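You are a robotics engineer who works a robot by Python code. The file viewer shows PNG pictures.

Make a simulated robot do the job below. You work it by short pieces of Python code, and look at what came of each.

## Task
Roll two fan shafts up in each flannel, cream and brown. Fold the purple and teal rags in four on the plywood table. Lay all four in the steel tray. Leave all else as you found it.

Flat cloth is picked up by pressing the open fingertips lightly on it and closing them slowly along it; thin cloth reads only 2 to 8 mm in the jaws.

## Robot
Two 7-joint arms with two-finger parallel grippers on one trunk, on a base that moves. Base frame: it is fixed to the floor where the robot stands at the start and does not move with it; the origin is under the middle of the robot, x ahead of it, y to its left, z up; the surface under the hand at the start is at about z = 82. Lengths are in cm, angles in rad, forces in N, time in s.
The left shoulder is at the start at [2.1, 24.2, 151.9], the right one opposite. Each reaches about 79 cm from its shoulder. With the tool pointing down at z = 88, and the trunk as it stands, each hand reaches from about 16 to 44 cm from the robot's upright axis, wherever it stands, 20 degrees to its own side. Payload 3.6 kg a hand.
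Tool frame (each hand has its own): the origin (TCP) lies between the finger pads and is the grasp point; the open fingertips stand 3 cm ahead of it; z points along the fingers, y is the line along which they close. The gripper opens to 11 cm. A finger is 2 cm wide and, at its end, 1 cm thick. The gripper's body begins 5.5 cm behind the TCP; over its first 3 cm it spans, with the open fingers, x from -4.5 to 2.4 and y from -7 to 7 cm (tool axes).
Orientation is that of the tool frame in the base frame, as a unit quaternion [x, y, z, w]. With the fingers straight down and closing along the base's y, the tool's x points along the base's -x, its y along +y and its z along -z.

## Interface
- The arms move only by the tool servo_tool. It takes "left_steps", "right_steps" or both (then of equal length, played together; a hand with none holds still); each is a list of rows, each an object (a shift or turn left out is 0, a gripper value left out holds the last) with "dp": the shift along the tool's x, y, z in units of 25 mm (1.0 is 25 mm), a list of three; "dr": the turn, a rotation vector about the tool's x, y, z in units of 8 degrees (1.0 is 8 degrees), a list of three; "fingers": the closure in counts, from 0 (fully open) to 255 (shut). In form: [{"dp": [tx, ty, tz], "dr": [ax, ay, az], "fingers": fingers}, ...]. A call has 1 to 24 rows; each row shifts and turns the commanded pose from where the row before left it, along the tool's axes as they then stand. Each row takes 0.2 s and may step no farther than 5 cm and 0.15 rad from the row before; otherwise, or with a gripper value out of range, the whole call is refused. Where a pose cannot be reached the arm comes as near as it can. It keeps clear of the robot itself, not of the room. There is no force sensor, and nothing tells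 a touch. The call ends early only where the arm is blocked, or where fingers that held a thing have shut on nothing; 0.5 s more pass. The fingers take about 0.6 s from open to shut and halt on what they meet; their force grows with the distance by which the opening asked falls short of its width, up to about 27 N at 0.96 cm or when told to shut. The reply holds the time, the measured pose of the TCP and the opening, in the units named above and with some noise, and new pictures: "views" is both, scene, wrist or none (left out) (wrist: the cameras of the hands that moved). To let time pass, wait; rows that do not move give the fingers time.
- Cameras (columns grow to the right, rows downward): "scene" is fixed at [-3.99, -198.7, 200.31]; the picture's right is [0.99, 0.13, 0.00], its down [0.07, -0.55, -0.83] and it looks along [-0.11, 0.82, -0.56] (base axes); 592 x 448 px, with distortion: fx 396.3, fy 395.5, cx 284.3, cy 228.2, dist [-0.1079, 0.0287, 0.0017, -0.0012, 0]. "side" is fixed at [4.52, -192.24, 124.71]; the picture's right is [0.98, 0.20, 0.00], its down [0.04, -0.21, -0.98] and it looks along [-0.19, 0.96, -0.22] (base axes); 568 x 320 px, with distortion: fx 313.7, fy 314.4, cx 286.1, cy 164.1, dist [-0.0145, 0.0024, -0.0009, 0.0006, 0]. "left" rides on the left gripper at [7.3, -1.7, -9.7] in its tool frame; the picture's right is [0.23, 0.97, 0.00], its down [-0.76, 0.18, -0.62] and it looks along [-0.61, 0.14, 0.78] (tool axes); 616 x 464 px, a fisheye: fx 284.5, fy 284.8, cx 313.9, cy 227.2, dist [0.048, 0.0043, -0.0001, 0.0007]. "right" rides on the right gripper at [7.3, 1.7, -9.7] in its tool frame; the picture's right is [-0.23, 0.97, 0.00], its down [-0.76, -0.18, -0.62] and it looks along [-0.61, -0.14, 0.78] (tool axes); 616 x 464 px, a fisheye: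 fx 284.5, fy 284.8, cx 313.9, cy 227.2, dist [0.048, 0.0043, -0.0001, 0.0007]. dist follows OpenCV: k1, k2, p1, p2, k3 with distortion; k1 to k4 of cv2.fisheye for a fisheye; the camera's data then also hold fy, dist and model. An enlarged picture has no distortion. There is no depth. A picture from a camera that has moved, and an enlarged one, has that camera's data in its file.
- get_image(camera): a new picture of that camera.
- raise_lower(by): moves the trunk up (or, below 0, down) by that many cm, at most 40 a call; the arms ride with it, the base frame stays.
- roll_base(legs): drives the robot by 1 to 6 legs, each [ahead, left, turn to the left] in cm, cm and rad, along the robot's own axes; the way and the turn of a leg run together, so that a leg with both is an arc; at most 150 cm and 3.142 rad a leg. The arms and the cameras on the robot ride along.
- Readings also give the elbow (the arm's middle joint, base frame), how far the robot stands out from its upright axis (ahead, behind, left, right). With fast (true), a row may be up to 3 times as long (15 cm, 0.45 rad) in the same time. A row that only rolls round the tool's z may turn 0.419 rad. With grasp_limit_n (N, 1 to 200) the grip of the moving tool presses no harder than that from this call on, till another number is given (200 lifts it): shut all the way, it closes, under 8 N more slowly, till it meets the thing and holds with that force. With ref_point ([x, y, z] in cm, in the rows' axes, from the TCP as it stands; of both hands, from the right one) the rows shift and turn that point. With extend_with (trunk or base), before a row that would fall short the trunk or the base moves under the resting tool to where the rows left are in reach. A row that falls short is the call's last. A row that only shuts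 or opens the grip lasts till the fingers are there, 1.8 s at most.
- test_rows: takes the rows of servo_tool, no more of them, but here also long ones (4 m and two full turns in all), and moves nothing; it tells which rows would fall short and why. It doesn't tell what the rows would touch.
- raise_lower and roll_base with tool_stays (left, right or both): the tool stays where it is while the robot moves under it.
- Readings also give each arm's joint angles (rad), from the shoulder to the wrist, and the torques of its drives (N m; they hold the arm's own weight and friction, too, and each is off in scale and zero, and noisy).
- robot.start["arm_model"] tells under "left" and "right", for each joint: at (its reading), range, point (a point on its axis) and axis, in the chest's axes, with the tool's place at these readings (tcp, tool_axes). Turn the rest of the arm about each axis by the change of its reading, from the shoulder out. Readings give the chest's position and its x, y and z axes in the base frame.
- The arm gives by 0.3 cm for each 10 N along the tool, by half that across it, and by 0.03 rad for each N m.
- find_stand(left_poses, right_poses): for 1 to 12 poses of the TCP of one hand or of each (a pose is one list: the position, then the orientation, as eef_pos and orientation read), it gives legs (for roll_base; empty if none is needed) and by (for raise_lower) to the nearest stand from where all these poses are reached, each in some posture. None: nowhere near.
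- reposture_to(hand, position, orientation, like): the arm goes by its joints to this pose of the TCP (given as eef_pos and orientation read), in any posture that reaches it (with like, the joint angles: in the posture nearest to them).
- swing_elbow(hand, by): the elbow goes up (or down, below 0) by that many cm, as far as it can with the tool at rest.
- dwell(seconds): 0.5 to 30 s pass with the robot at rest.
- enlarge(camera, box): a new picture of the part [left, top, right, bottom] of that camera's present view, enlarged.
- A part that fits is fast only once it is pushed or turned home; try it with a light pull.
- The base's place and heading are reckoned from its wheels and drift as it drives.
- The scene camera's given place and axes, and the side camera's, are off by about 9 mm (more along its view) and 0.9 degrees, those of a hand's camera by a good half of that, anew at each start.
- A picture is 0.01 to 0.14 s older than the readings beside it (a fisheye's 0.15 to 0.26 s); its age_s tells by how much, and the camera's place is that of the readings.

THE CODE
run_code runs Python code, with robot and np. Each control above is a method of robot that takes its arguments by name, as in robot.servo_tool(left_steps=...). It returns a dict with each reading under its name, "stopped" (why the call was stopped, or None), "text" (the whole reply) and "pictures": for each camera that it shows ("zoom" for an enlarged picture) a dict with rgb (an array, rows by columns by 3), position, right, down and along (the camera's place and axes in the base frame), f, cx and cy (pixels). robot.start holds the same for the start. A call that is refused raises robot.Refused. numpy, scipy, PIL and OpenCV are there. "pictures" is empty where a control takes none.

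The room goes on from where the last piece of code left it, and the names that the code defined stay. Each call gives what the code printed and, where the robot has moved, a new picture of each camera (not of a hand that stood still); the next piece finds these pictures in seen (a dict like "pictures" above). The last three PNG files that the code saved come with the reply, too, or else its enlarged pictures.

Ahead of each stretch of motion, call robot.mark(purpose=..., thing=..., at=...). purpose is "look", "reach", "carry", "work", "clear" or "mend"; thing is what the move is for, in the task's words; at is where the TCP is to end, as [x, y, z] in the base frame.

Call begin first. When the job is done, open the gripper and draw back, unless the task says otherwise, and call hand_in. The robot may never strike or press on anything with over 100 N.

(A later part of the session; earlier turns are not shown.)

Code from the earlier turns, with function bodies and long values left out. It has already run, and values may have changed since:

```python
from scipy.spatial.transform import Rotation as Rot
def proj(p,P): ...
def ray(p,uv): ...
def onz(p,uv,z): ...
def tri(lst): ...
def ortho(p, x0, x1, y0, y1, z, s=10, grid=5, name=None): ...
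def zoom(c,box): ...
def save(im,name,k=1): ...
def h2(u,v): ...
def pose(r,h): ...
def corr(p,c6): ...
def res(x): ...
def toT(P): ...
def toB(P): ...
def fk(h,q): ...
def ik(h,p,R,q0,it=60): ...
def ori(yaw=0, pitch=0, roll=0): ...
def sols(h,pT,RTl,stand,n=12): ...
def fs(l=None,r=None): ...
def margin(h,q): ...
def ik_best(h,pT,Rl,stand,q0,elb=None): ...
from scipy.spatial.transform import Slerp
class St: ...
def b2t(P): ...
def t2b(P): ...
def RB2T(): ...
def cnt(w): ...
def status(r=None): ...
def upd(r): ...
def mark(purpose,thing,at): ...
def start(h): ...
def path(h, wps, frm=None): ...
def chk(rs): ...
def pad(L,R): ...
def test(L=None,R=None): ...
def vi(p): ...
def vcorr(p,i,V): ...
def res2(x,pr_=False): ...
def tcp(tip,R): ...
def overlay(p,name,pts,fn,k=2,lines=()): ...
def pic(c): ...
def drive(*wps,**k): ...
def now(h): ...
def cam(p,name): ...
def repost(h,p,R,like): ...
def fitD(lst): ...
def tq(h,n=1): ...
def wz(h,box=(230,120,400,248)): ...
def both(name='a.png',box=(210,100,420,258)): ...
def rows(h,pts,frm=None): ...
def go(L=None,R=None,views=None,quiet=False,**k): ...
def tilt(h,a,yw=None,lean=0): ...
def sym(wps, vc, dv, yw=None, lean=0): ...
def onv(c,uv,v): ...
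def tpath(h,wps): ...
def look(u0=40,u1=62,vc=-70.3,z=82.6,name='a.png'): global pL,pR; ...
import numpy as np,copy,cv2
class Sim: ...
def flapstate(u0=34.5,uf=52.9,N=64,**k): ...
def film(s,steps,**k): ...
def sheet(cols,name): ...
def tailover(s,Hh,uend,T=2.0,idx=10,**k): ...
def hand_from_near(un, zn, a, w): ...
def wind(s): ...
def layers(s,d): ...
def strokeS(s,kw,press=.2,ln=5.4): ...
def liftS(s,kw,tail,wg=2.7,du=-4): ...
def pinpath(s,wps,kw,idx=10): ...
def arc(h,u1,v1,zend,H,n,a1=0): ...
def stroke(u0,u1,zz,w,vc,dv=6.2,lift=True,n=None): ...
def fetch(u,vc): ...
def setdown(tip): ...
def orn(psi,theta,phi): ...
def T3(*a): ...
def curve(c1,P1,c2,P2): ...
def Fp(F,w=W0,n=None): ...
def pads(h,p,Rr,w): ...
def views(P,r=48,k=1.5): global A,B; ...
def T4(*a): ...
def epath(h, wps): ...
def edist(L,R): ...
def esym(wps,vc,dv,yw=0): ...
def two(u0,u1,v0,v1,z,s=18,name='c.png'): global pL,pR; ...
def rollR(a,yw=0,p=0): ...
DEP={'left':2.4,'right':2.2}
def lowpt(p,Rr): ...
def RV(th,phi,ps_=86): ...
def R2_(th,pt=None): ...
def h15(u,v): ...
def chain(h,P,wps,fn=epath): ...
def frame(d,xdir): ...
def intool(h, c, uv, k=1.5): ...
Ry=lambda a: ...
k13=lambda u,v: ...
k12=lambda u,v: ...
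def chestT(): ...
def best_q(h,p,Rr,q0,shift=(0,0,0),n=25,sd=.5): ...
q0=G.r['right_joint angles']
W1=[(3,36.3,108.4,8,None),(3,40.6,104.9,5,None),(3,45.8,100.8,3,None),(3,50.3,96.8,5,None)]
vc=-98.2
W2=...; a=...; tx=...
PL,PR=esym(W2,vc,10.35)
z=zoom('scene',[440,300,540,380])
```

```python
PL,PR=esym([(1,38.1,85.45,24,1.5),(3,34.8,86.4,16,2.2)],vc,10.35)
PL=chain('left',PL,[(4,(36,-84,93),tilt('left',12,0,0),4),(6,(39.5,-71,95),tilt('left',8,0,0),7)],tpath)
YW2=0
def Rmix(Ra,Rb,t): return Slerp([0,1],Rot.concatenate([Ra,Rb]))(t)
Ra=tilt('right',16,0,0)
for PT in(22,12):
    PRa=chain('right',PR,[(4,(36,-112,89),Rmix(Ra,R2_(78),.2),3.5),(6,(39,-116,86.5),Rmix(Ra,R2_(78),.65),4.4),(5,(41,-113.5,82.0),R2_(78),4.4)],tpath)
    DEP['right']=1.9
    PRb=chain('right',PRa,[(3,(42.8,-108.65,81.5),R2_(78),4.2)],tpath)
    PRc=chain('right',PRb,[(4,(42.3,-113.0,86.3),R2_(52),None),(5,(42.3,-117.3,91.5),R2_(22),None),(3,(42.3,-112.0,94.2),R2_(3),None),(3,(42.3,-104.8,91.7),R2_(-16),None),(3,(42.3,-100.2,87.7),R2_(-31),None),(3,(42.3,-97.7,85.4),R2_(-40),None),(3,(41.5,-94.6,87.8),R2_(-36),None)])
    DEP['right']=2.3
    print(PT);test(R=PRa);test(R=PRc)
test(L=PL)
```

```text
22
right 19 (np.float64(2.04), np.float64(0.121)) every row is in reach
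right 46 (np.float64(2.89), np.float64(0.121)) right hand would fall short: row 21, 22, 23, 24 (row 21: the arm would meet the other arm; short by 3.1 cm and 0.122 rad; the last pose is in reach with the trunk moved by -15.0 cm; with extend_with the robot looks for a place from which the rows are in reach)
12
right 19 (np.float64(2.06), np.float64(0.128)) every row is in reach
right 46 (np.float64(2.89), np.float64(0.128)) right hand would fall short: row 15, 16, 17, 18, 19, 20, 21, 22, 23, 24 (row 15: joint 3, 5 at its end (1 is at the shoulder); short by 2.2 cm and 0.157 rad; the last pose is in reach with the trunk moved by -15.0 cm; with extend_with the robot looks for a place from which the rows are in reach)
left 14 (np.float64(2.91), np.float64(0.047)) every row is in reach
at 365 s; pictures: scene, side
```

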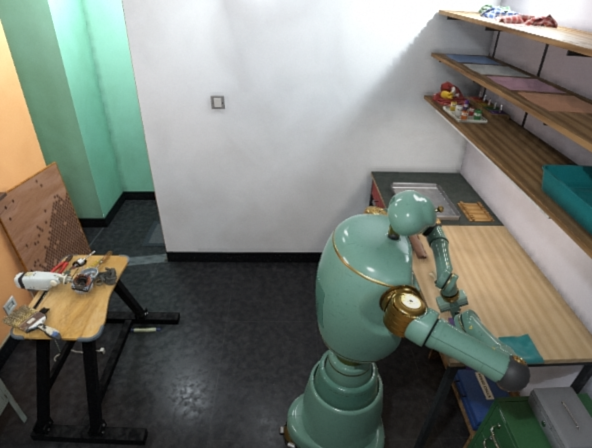

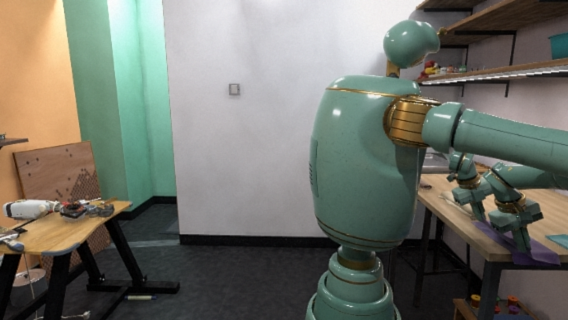

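```python
PT=22
PRa=chain('right',PR,[(4,(36,-112,89),Rmix(Ra,R2_(78),.2),3.5),(6,(39,-116,86.5),Rmix(Ra,R2_(78),.65),4.4),(5,(41,-113.5,82.0),R2_(78),4.4)],tpath)
print([lowpt(p,R).tolist() for p,R,w in PRa[::3]])
mark('clear','purple rag',PRa[-1][0])
r=go(L=PL,R=PRa);status()
z=zoom('scene',[440,310,520,375]);A=cam(z,'scene');save(z,'b.png',1.5)
z=zoom('side',[470,200,567,270]);B=cam(z,'side');save(z,'a.png',1.5)
zr=zoom('right',[230,50,410,290]);ZR=cam(zr,'right');save(zr,'c.png',1.5)
```

```text
[[29.2, -104.0, 88.3], [26.4, -104.0, 90.4], [26.5, -115.6, 93.1], [28.0, -120.5, 90.7], [31.6, -124.7, 86.3], [35.7, -125.6, 81.8], [33.6, -121.0, 76.4]]
left err [-0.17  0.04  0.08] 0.4 w 6.99
right err [-0.13  0.06  0.1 ] 0.2 w 4.36
left [ 38.92 -70.96  98.05] z [ 0.14 -0.01 -0.99] y [ 0.99 -0.    0.14] w 6.99 q [ 1.65  1.04 -1.56  2.19  1.95 -1.8   0.16] tq [10.13 -0.81  6.52 -0.31 -0.27  0.   -0.01] elb [ 22. -45. 118.]
right [  39.74 -116.16   82.68] z [ 0.37  0.91 -0.19] y [ 0.   -0.21 -0.98] w 4.36 q [ 1.11  1.05 -1.87  1.58 -2.48 -0.82  2.18] tq [ 9.69  6.5   5.25  2.54  0.3  -0.49 -0.06] elb [  17. -145.  108.]
base [ -4.1  -94.46] -0.013 chest [  1.12 -94.38 119.09] [ 0.98  0.12 -0.14] stopped None t 369.6
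at 370 s; pictures: scene, right, left, side, b.png, a.png, c.png
```

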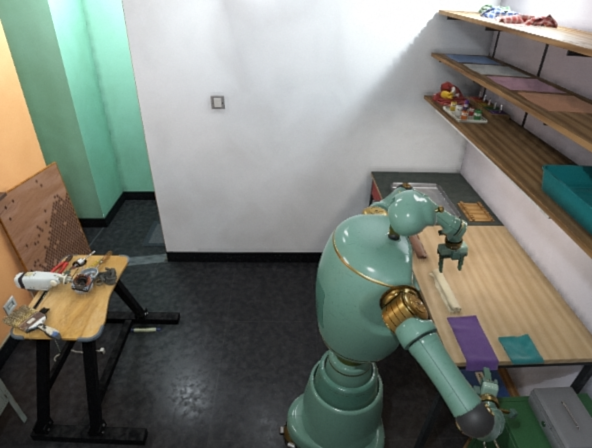

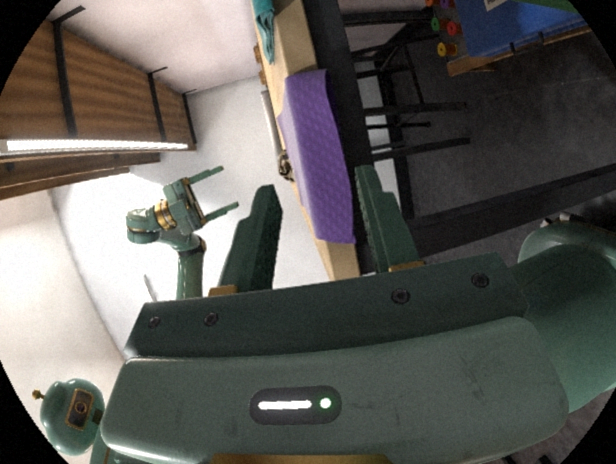

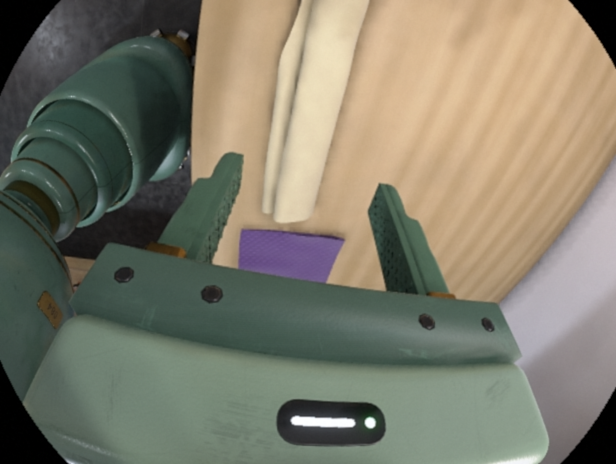

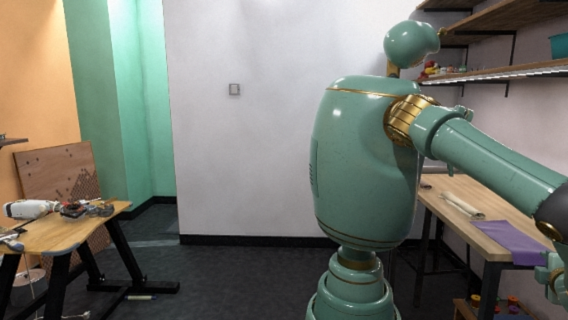

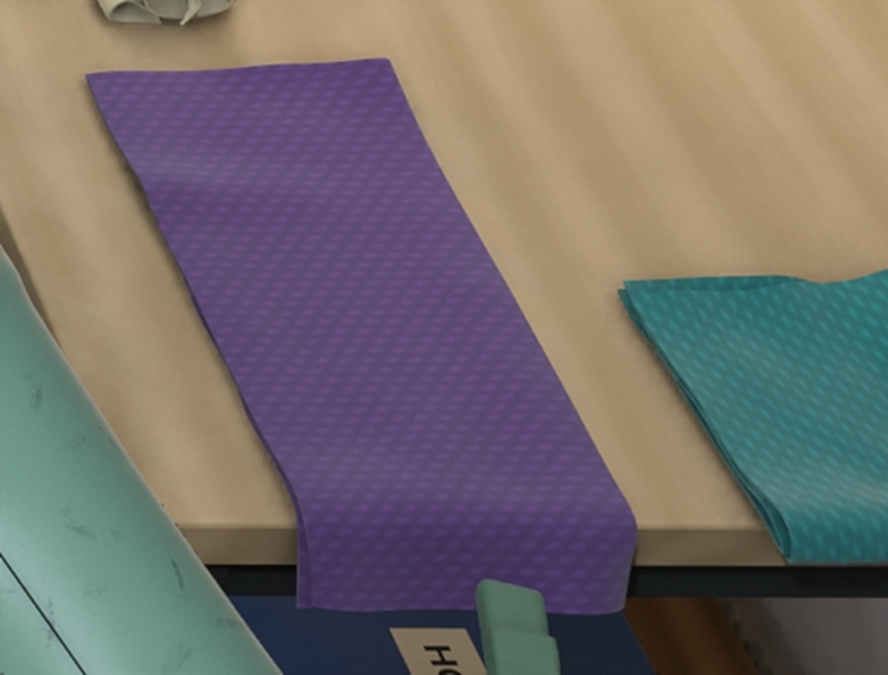

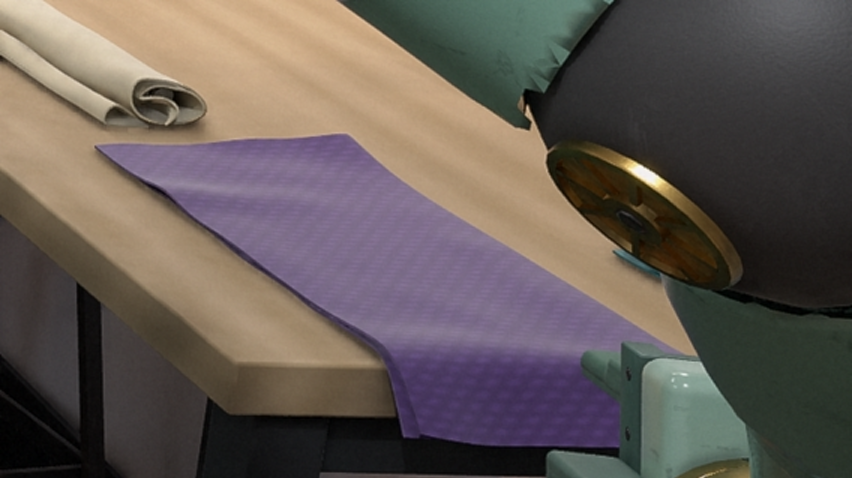

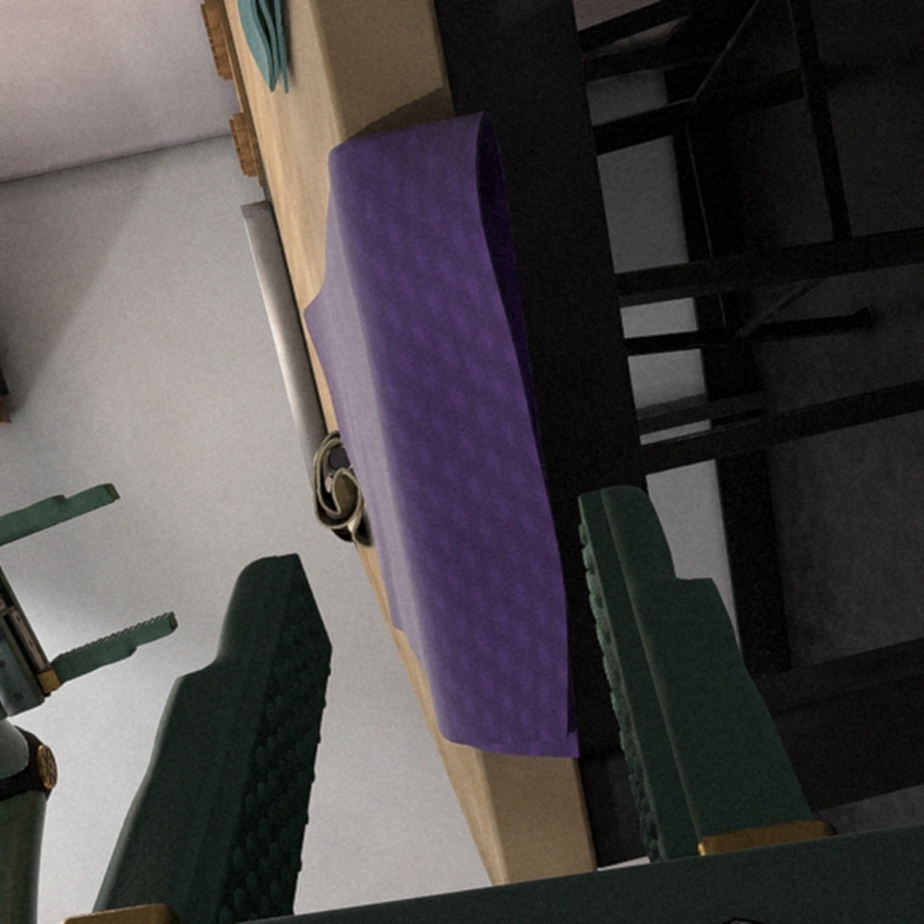

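```python
print(tri([(A,h15(297,606)),(ZR,h15(578,755)),(B,h15(403,437))]),tri([(A,h15(622,610)),(ZR,h15(485,114))]))
print('left end',tri([(A,h15(87,74)),(B,h15(95,146))]),tri([(A,h15(388,59)),(B,h15(348,134))]))
for uv in[(530,400),(550,500),(562,600)]:
    best=min((tri([(ZR,h15(*uv)),(A,h15(x,610))]) for x in range(300,620,4)),key=lambda r:sum(r[1]));print(best)
ln=[(np.array([30.2,-108,81.8]),np.array([93.8,-107.9,81.8])),(np.array([30.2,-108,79.6]),np.array([93.8,-107.9,79.6]))]
p,Rr=now('right');overlay(ZR,'right',[],'c.png',1.5,lines=ln+pads('right',p,Rr,4.36));overlay(A,'scene',[],'b.png',1.5,lines=ln+pads('right',p,Rr,4.36))
PRb=tpath('right',[(3,(42.8,-108.75,80.6),R2_(78),4.6),(2,(42.8,-108.62,81.9),R2_(78),0)])
PRc=chain('right',PRb,[(4,(42.3,-113.0,86.3),R2_(52),None),(5,(42.3,-117.3,91.5),R2_(22),None),(3,(42.3,-112.0,94.2),R2_(3),None),(3,(42.3,-104.8,91.7),R2_(-16),None),(2,(42.3,-100.2,87.7),R2_(-31),None),(2,(42.3,-97.7,85.4),R2_(-40),None)])
test(R=PRc)
```

```text
(array([  35.91, -109.78,   79.54]), [0.05, 0.03, 0.05]) (array([  48.25, -109.76,   79.23]), [0.1, 0.1])
left end (array([ 35.98, -85.57,  81.96]), [0.07, 0.07]) (array([ 48.45, -85.58,  82.86]), [0.05, 0.05])
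(array([  43.34, -109.88,   79.35]), [0.01, 0.01])
(array([  41.36, -109.78,   79.24]), [0.02, 0.02])
(array([  39.34, -109.87,   79.36]), [0.01, 0.01])
right 24 (np.float64(3.23), np.float64(0.131)) every row is in reach
at 370 s; pictures: scene, side, c.png, b.png
```

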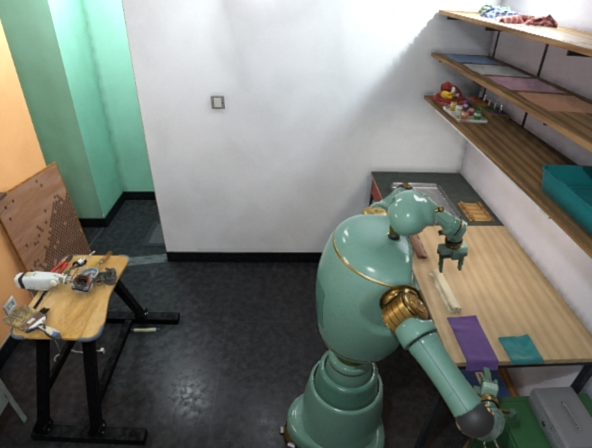

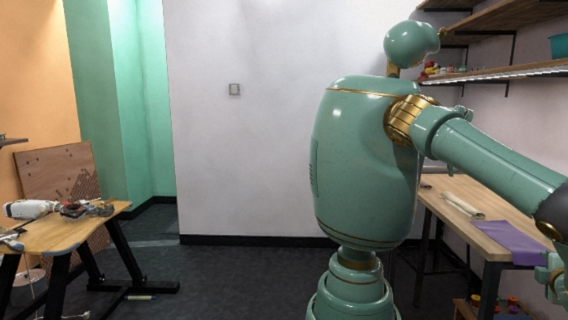

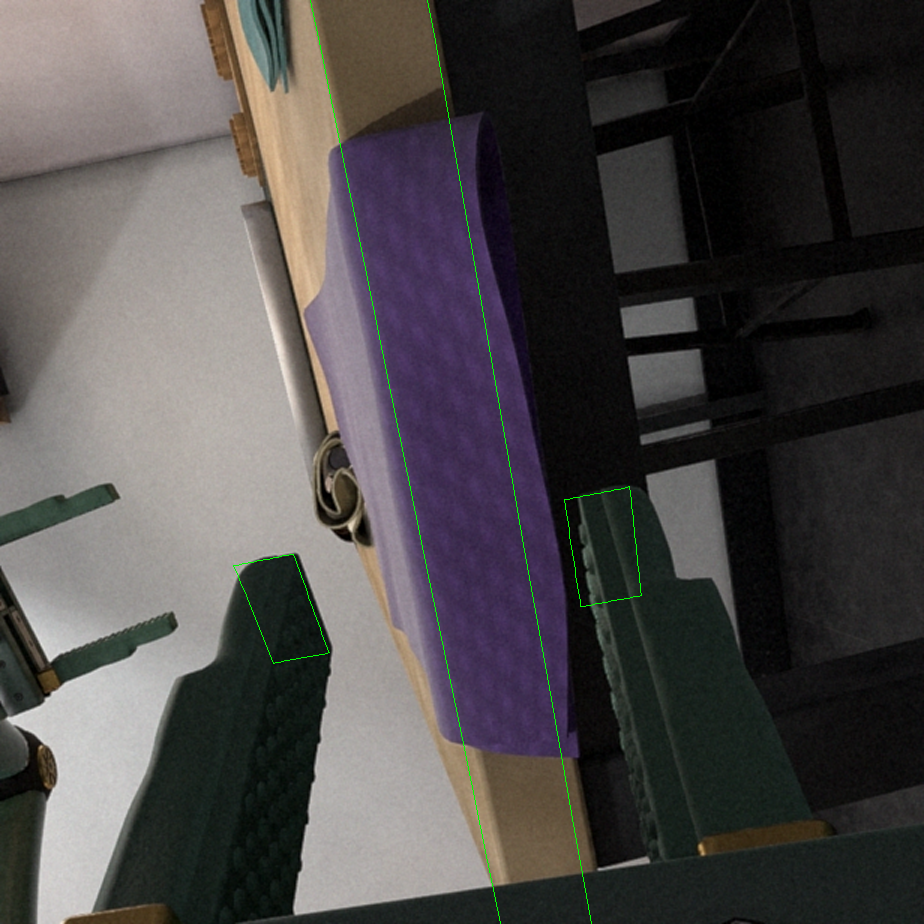

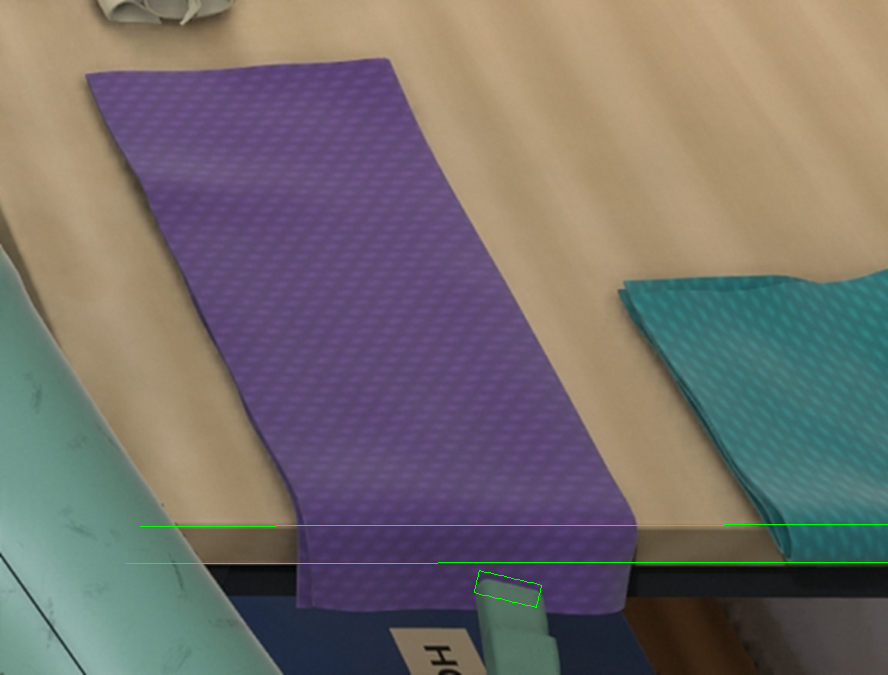

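```python
Rq=R2_(86)
P=tpath('right',[(2,(41.7,-111.2,80.9),R2_(83),4.6),(2,(42.5,-108.55,80.9),Rq,4.6),(2,(42.5,-109.4,82.4),Rq,4.0),(1,(42.5,-109.4,82.9),Rq,2.6),(2,(42.5,-108.75,82.7),Rq,1.7)])
test(R=P)
mark('reach','purple rag',P[-1][0])
r=go(R=P);status()
z=zoom('scene',[440,310,520,375]);A=cam(z,'scene');save(z,'b.png',1.5)
z=zoom('side',[490,225,560,275]);B=cam(z,'side');save(z,'a.png',1.5)
zr=zoom('right',[230,60,410,260]);ZR=cam(zr,'right');save(zr,'c.png',1.5)
```

```text
right 9 (np.float64(1.7), np.float64(0.044)) every row is in reach
right err [-0.17  0.09  0.13] 0.4 w 1.66
left [ 38.91 -70.95  98.04] z [ 0.14 -0.01 -0.99] y [ 0.99 -0.    0.14] w 6.99 q [ 1.65  1.04 -1.56  2.19  1.95 -1.8   0.16] tq [10.45 -0.28  6.59 -0.24 -0.22 -0.03  0.01] elb [ 22. -45. 118.]
right [  41.2  -111.43   83.02] z [ 0.38  0.92 -0.06] y [ 0.01 -0.07 -1.  ] w 1.66 q [ 1.04  0.93 -1.8   1.52 -2.36 -0.88  2.15] tq [10.21  5.84  5.36  2.92  0.27 -0.53 -0.03] elb [  18. -142.  105.]
base [ -4.1  -94.46] -0.012 chest [  1.12 -94.37 119.09] [ 0.98  0.12 -0.14] stopped None t 371.7
at 372 s; pictures: scene, right, side, b.png, a.png, c.png
```

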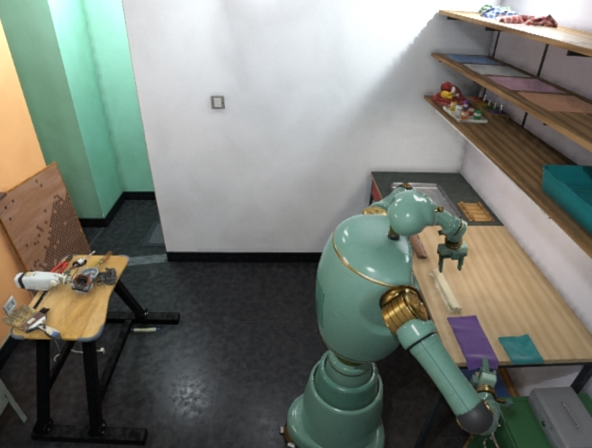

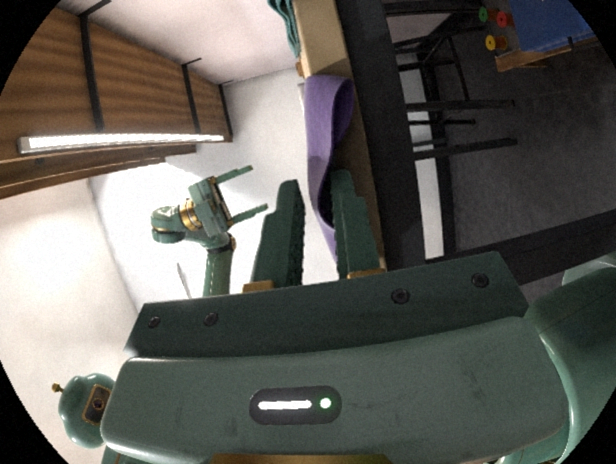

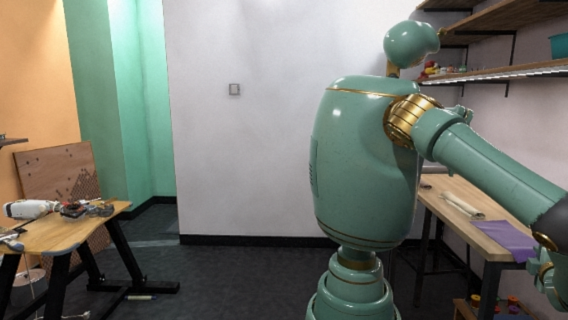

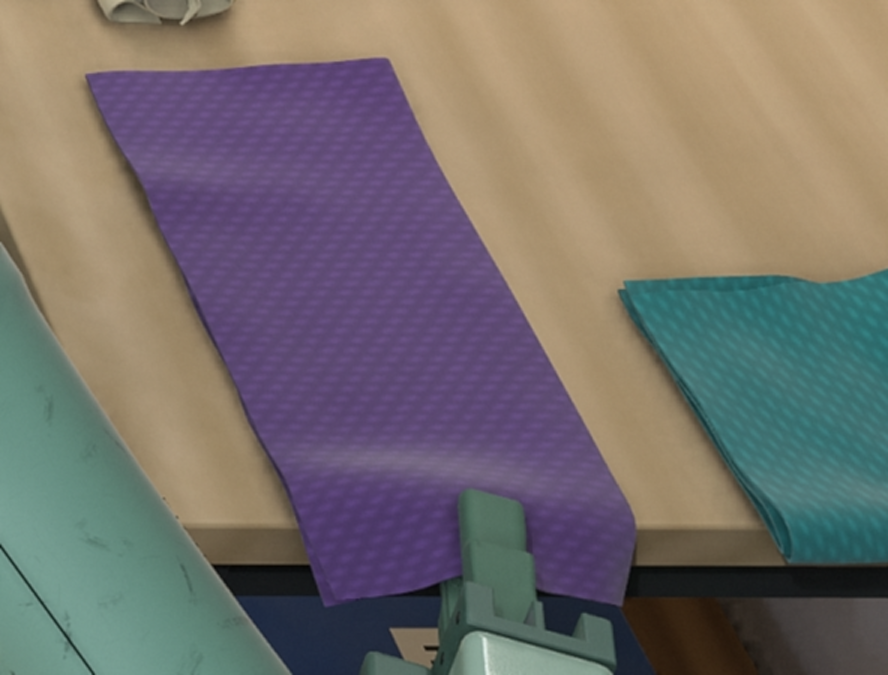

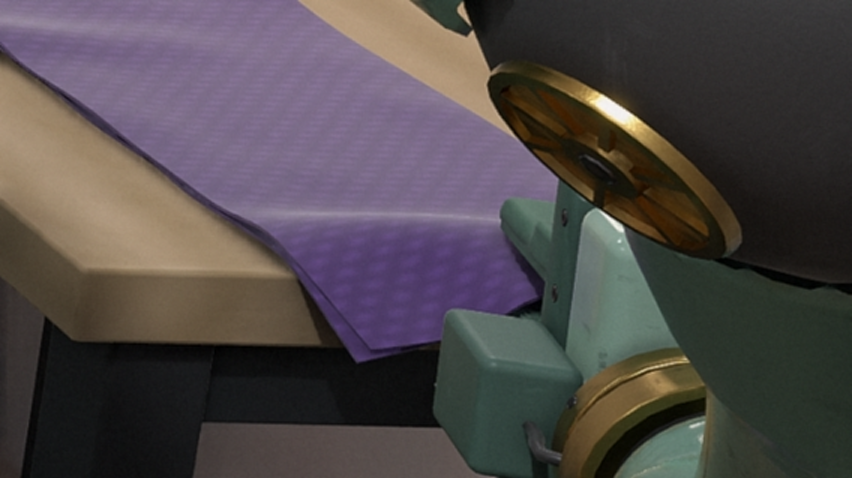

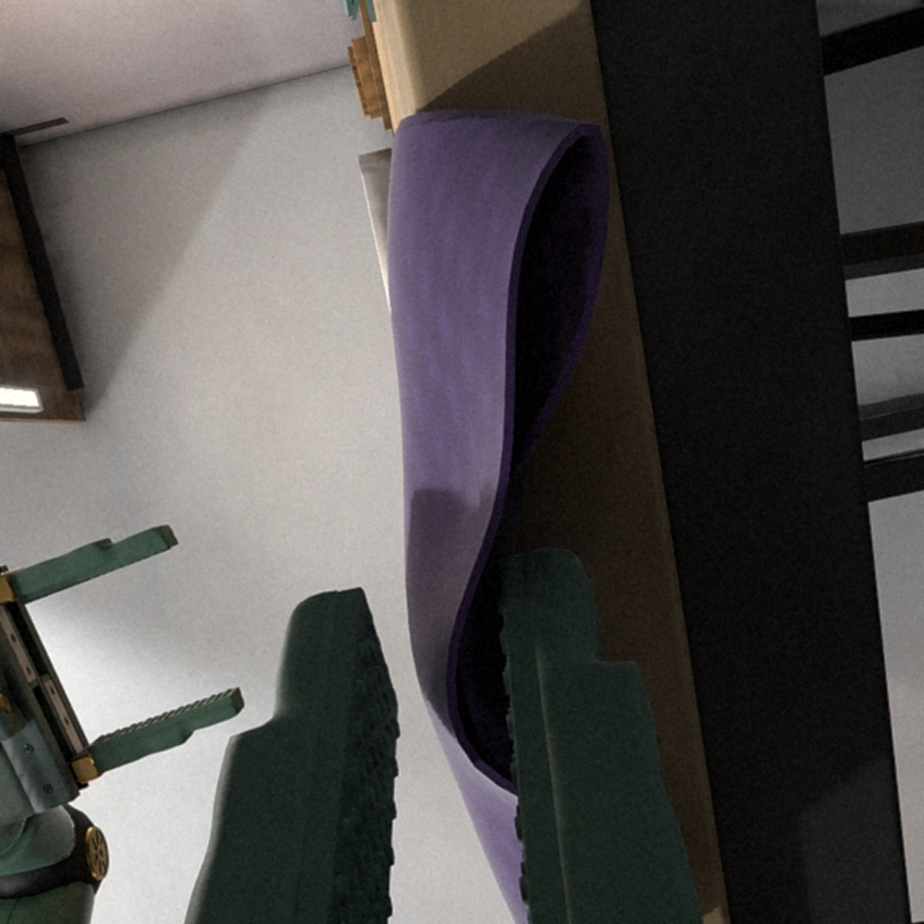

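```python
ims=[zoom('right',[295,140,375,240]) for i in range(4)];ZR2=cam(ims[0],'right')
im=np.mean([i['rgb'].astype(float) for i in ims],0);im=(np.clip(im/110,0,1)**.5*255).astype(np.uint8);save(im,'c.png',1.7)
z=zoom('scene',[470,355,502,376]);save(z,'b.png',1.5)
```

```text
at 372 s; pictures: c.png, b.png
```

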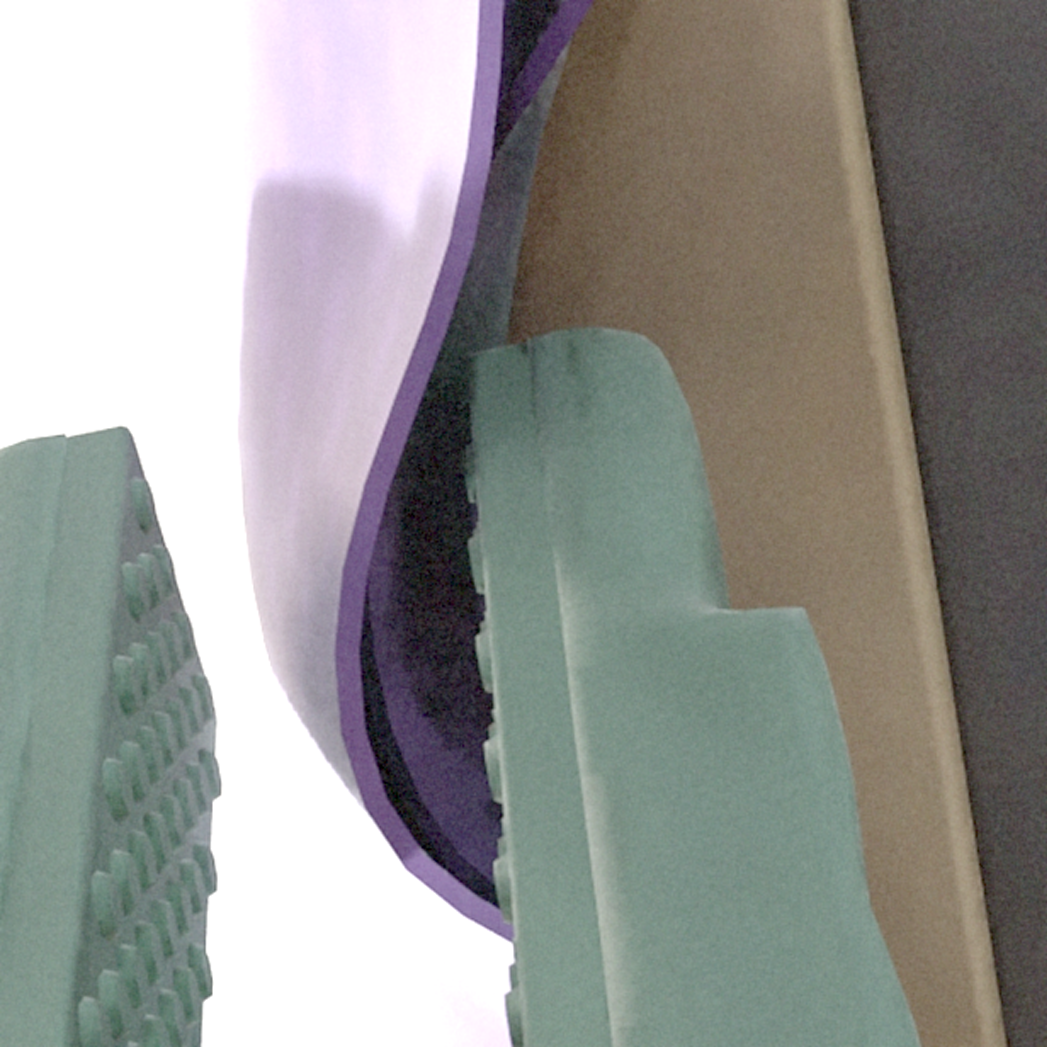

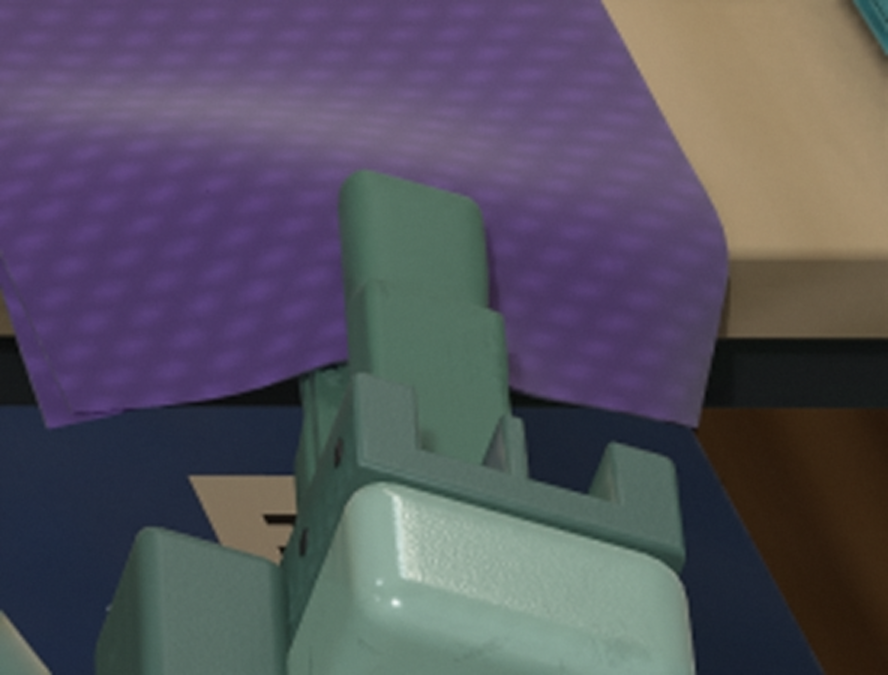

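```python
DEP['right']=2.6
pc=tcp((42.5,-108.75,82.45),Rq)
r=go(R=[(pc,Rq,0)])
e0=pc+Rq.apply([0,0,3-2.6]);print(e0)
P=epath('right',[(5,(41.55,-113.8,86.5),R2_(53),None),(5,(41.55,-117.3,91.5),R2_(22),None)])
test(R=P)
if r['right_grip_width']>.15:
    mark('work','purple rag',P[-1][0])
    r=go(R=P);status()
    pR=pic('right');save(np.hstack([cv2.resize(pR['rgb'],None,fx=1.3,fy=1.3)[:600],ortho(cam(pR,'right'),30,54,-114,-90,81.9,s=25,grid=2)]),'c.png')
    z=zoom('scene',[445,320,525,385]);A=cam(z,'scene');save(z,'b.png',1.5)
    z=zoom('side',[480,205,567,275]);B=cam(z,'side');save(z,'a.png',1.5)
```

```text
right err [-0.13  0.07  0.15] 0.3 w 0.27
[  41.53 -111.15   82.62]
right 10 (np.float64(1.33), np.float64(0.115)) every row is in reach
right err [-0.15  0.13  0.06] 0.2 w 0.27
left [ 38.92 -70.96  98.04] z [ 0.14 -0.01 -0.99] y [ 0.99 -0.    0.14] w 6.99 q [ 1.65  1.04 -1.56  2.19  1.95 -1.8   0.16] tq [10.35 -0.42  6.6  -0.24 -0.22 -0.04  0.02] elb [ 22. -45. 118.]
right [  41.25 -117.31   91.9 ] z [ 0.38  0.35 -0.86] y [-0.   -0.93 -0.37] w 0.27 q [ 2.12  1.   -2.45  2.16 -2.19  0.61  1.27] tq [11.01 -1.41  6.06  0.89 -0.19 -0.29  0.02] elb [  20. -144.  124.]
base [ -4.1  -94.46] -0.012 chest [  1.11 -94.38 119.12] [ 0.98  0.12 -0.14] stopped None t 375.6
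at 376 s; pictures: scene, right, side, c.png, b.png, a.png
```

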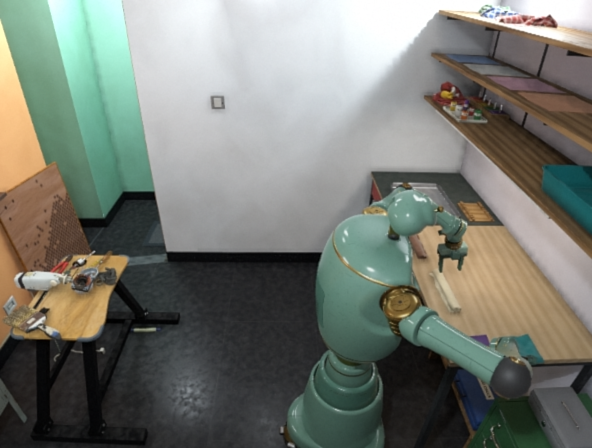

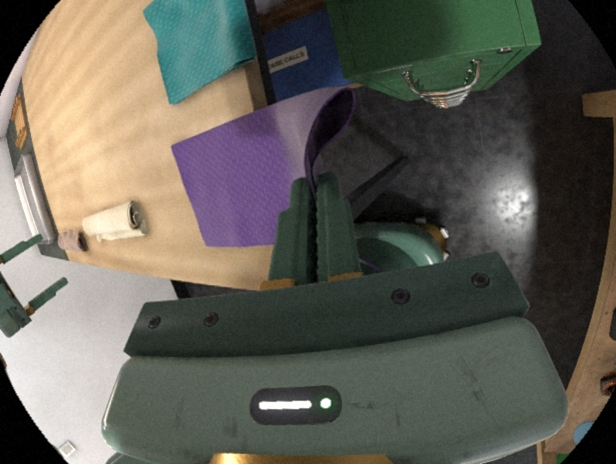

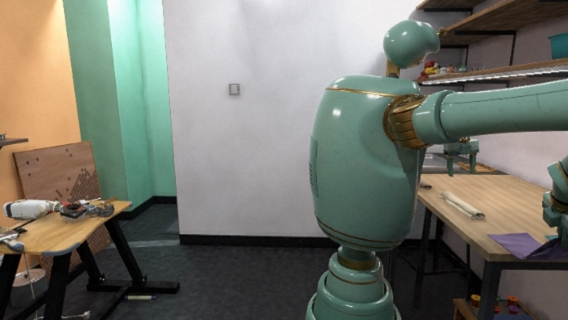

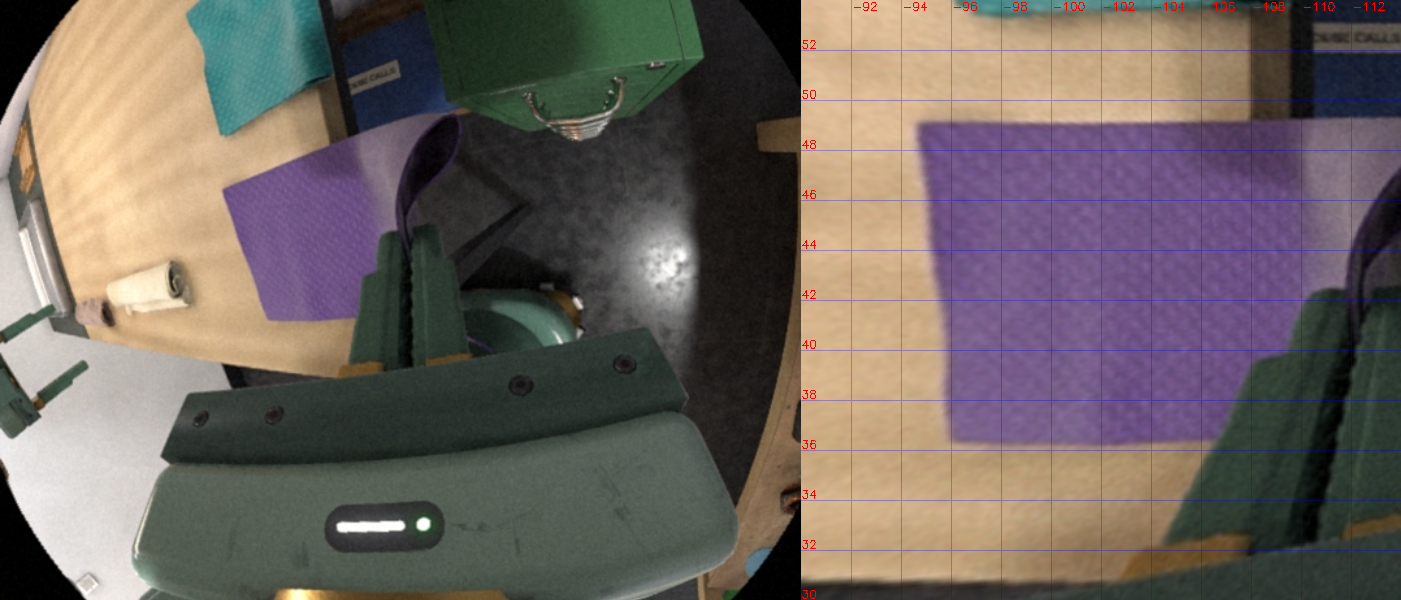

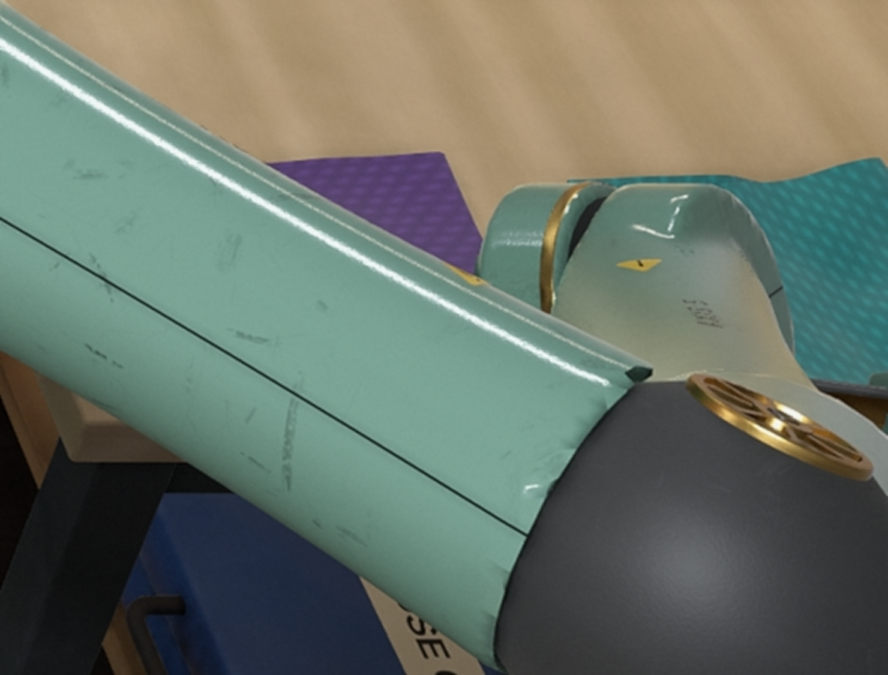

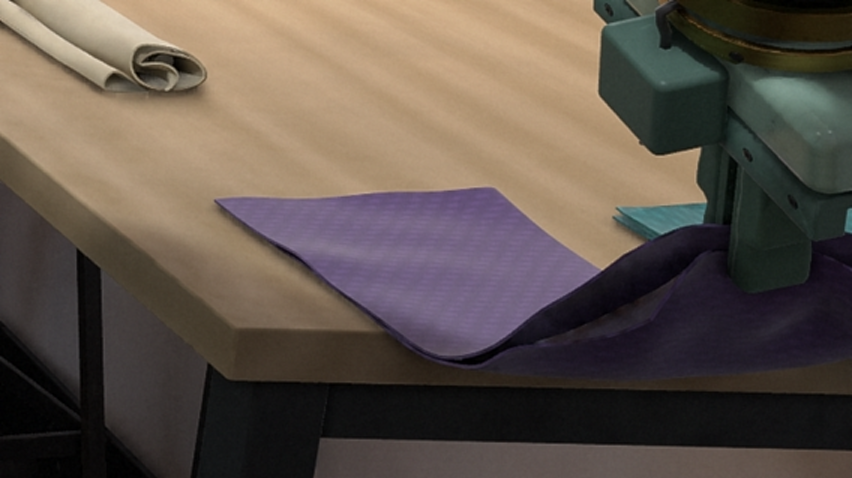

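```python
P=epath('right',[(1,(41.55,-118.0,91.8),R2_(20),None),(3,(41.55,-112.3,94.6),R2_(3),None),(3,(41.6,-104.8,92.1),R2_(-16),None),(3,(41.6,-100.2,88.2),R2_(-31),None),(3,(41.6,-98.2,85.9),R2_(-40),None)])
tx=robot.test_rows(right_steps=rows('right',P))['text'];print(tx,lowpt(*P[-1][:2]))
if 'every row' in tx:
    mark('work','purple rag',P[-1][0])
    r=go(R=P);status()
    pR=pic('right');save(np.hstack([cv2.resize(pR['rgb'],None,fx=1.3,fy=1.3)[:600],ortho(cam(pR,'right'),30,54,-114,-90,81.9,s=25,grid=2)]),'c.png')
    z=zoom('scene',[450,320,520,375]);A=cam(z,'scene');save(z,'b.png',1.5)
    z=zoom('side',[490,215,567,270]);B=cam(z,'side');save(z,'a.png',1.5)
```

```text
every row is in reach [ 35.2 -90.4  84.3]
right err [-0.13  0.09  0.14] 0.3 w 0.27
left [ 38.91 -70.94  98.05] z [ 0.14 -0.01 -0.99] y [ 0.99 -0.    0.14] w 6.99 q [ 1.65  1.04 -1.57  2.19  1.94 -1.8   0.15] tq [10.4   0.21  6.55 -0.09 -0.24 -0.06  0.06] elb [ 22. -45. 118.]
right [ 41.32 -97.87  86.32] z [ 0.38 -0.6  -0.71] y [-0.01 -0.77  0.64] w 0.27 q [ 1.8  -0.29 -2.33  1.46 -2.29  1.85  1.04] tq [13.7   2.61  3.98 -1.15 -0.32  0.38 -0.04] elb [  32. -108.  119.]
base [ -4.1  -94.46] -0.012 chest [  1.07 -94.35 119.26] [ 0.98  0.12 -0.14] stopped None t 379.4
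at 380 s; pictures: scene, right, side, c.png, b.png, a.png
```

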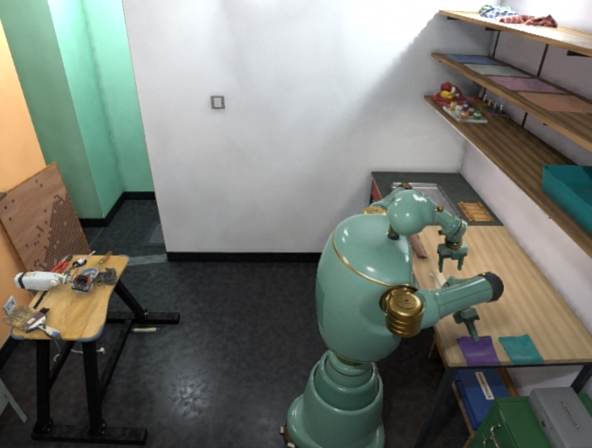

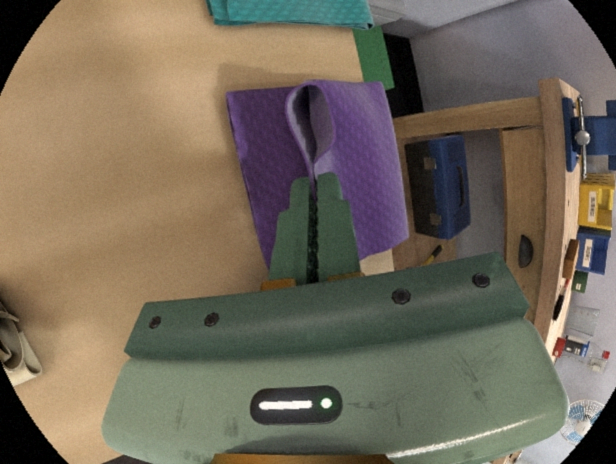

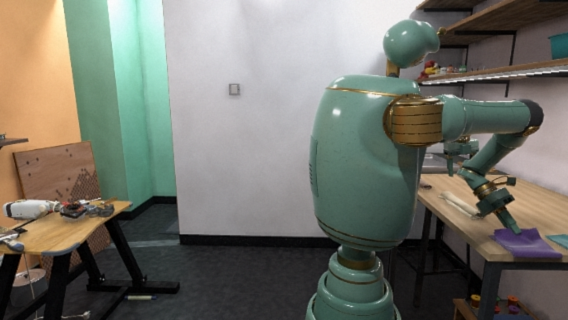

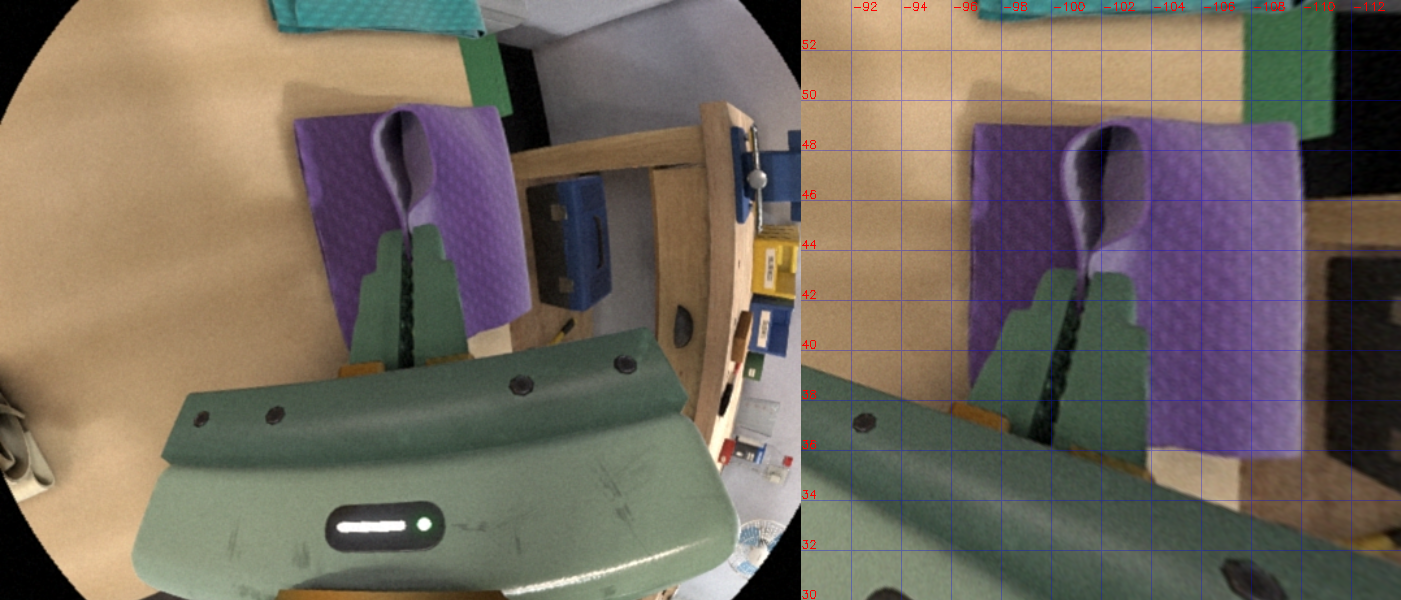

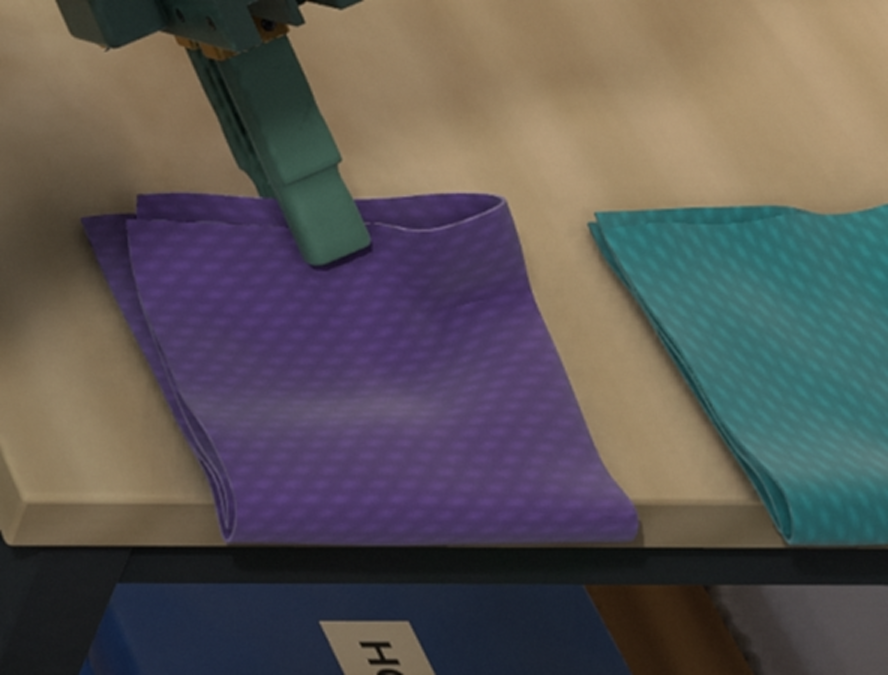

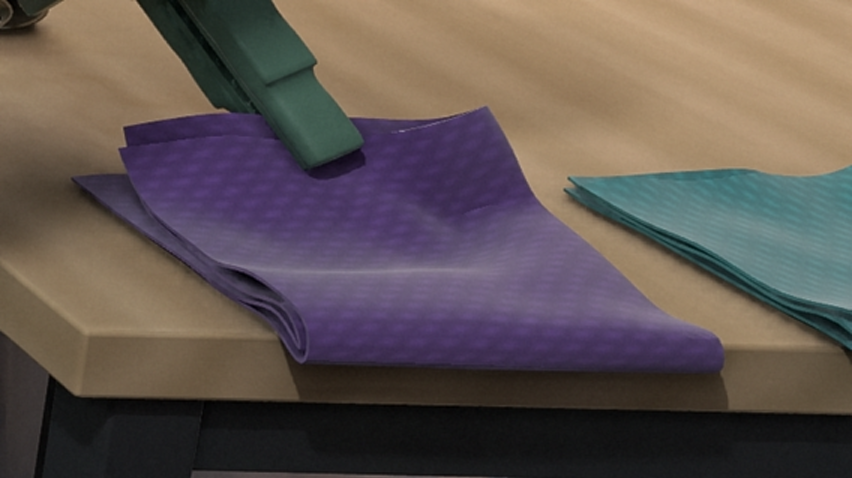

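```python
P=epath('right',[(2,(41.5,-97.5,85.6),R2_(-41),None),(1,(41.5,-97.4,85.75),R2_(-41),1.5),(3,(40.6,-94.0,88.4),R2_(-37),2.2)])
P=chain('right',P,[(4,(40,-99.5,92.5),R2_(-10),3),(5,(40,-111,91),R2_(30),3.6),(4,(40,-115,86),R2_(61),4),(3,(40.6,-113.2,82.5),R2_(80),4)],tpath)
tx=robot.test_rows(right_steps=rows('right',P))['text'];print(tx,chk(rows('right',P)))
print([lowpt(p,R).tolist() for p,R,w in P[::3]])
if 'every row' in tx:
    mark('clear','purple rag',P[-1][0])
    r=go(R=P);status()
    z=zoom('scene',[450,320,520,375]);A=cam(z,'scene');save(z,'b.png',1.5)
    z=zoom('side',[490,215,567,270]);B=cam(z,'side');save(z,'a.png',1.5)
    zr=zoom('right',[230,50,410,290]);ZR=cam(zr,'right');save(zr,'c.png',1.5)
```

```text
every row is in reach (np.float64(3.15), np.float64(0.14))
[[35.1, -90.0, 84.0], [35.0, -89.1, 84.7], [33.7, -86.9, 90.5], [32.6, -91.5, 97.4], [32.6, -114.9, 96.2], [32.6, -121.7, 90.8], [32.6, -123.8, 82.9], [33.2, -120.5, 76.7]]
right err [-0.24  0.07  0.06] 0.4 w 4.06
left [ 38.91 -70.96  98.05] z [ 0.14 -0.01 -0.99] y [ 0.99 -0.    0.14] w 6.99 q [ 1.65  1.04 -1.56  2.19  1.95 -1.8   0.16] tq [10.03 -0.76  6.42 -0.5  -0.21 -0.06  0.05] elb [ 22. -45. 118.]
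right [  39.24 -115.87   83.04] z [ 0.38  0.91 -0.16] y [ 0.   -0.17 -0.99] w 4.06 q [ 0.54  1.03 -1.09  1.59 -0.34  0.79 -0.95] tq [ 8.13  8.73  5.44  3.86  0.42  0.62 -0.02] elb [  11. -144.  103.]
base [ -4.1  -94.46] -0.013 chest [  1.1  -94.41 119.16] [ 0.98  0.12 -0.14] stopped None t 384.6
at 385 s; pictures: scene, right, side, b.png, a.png, c.png
```

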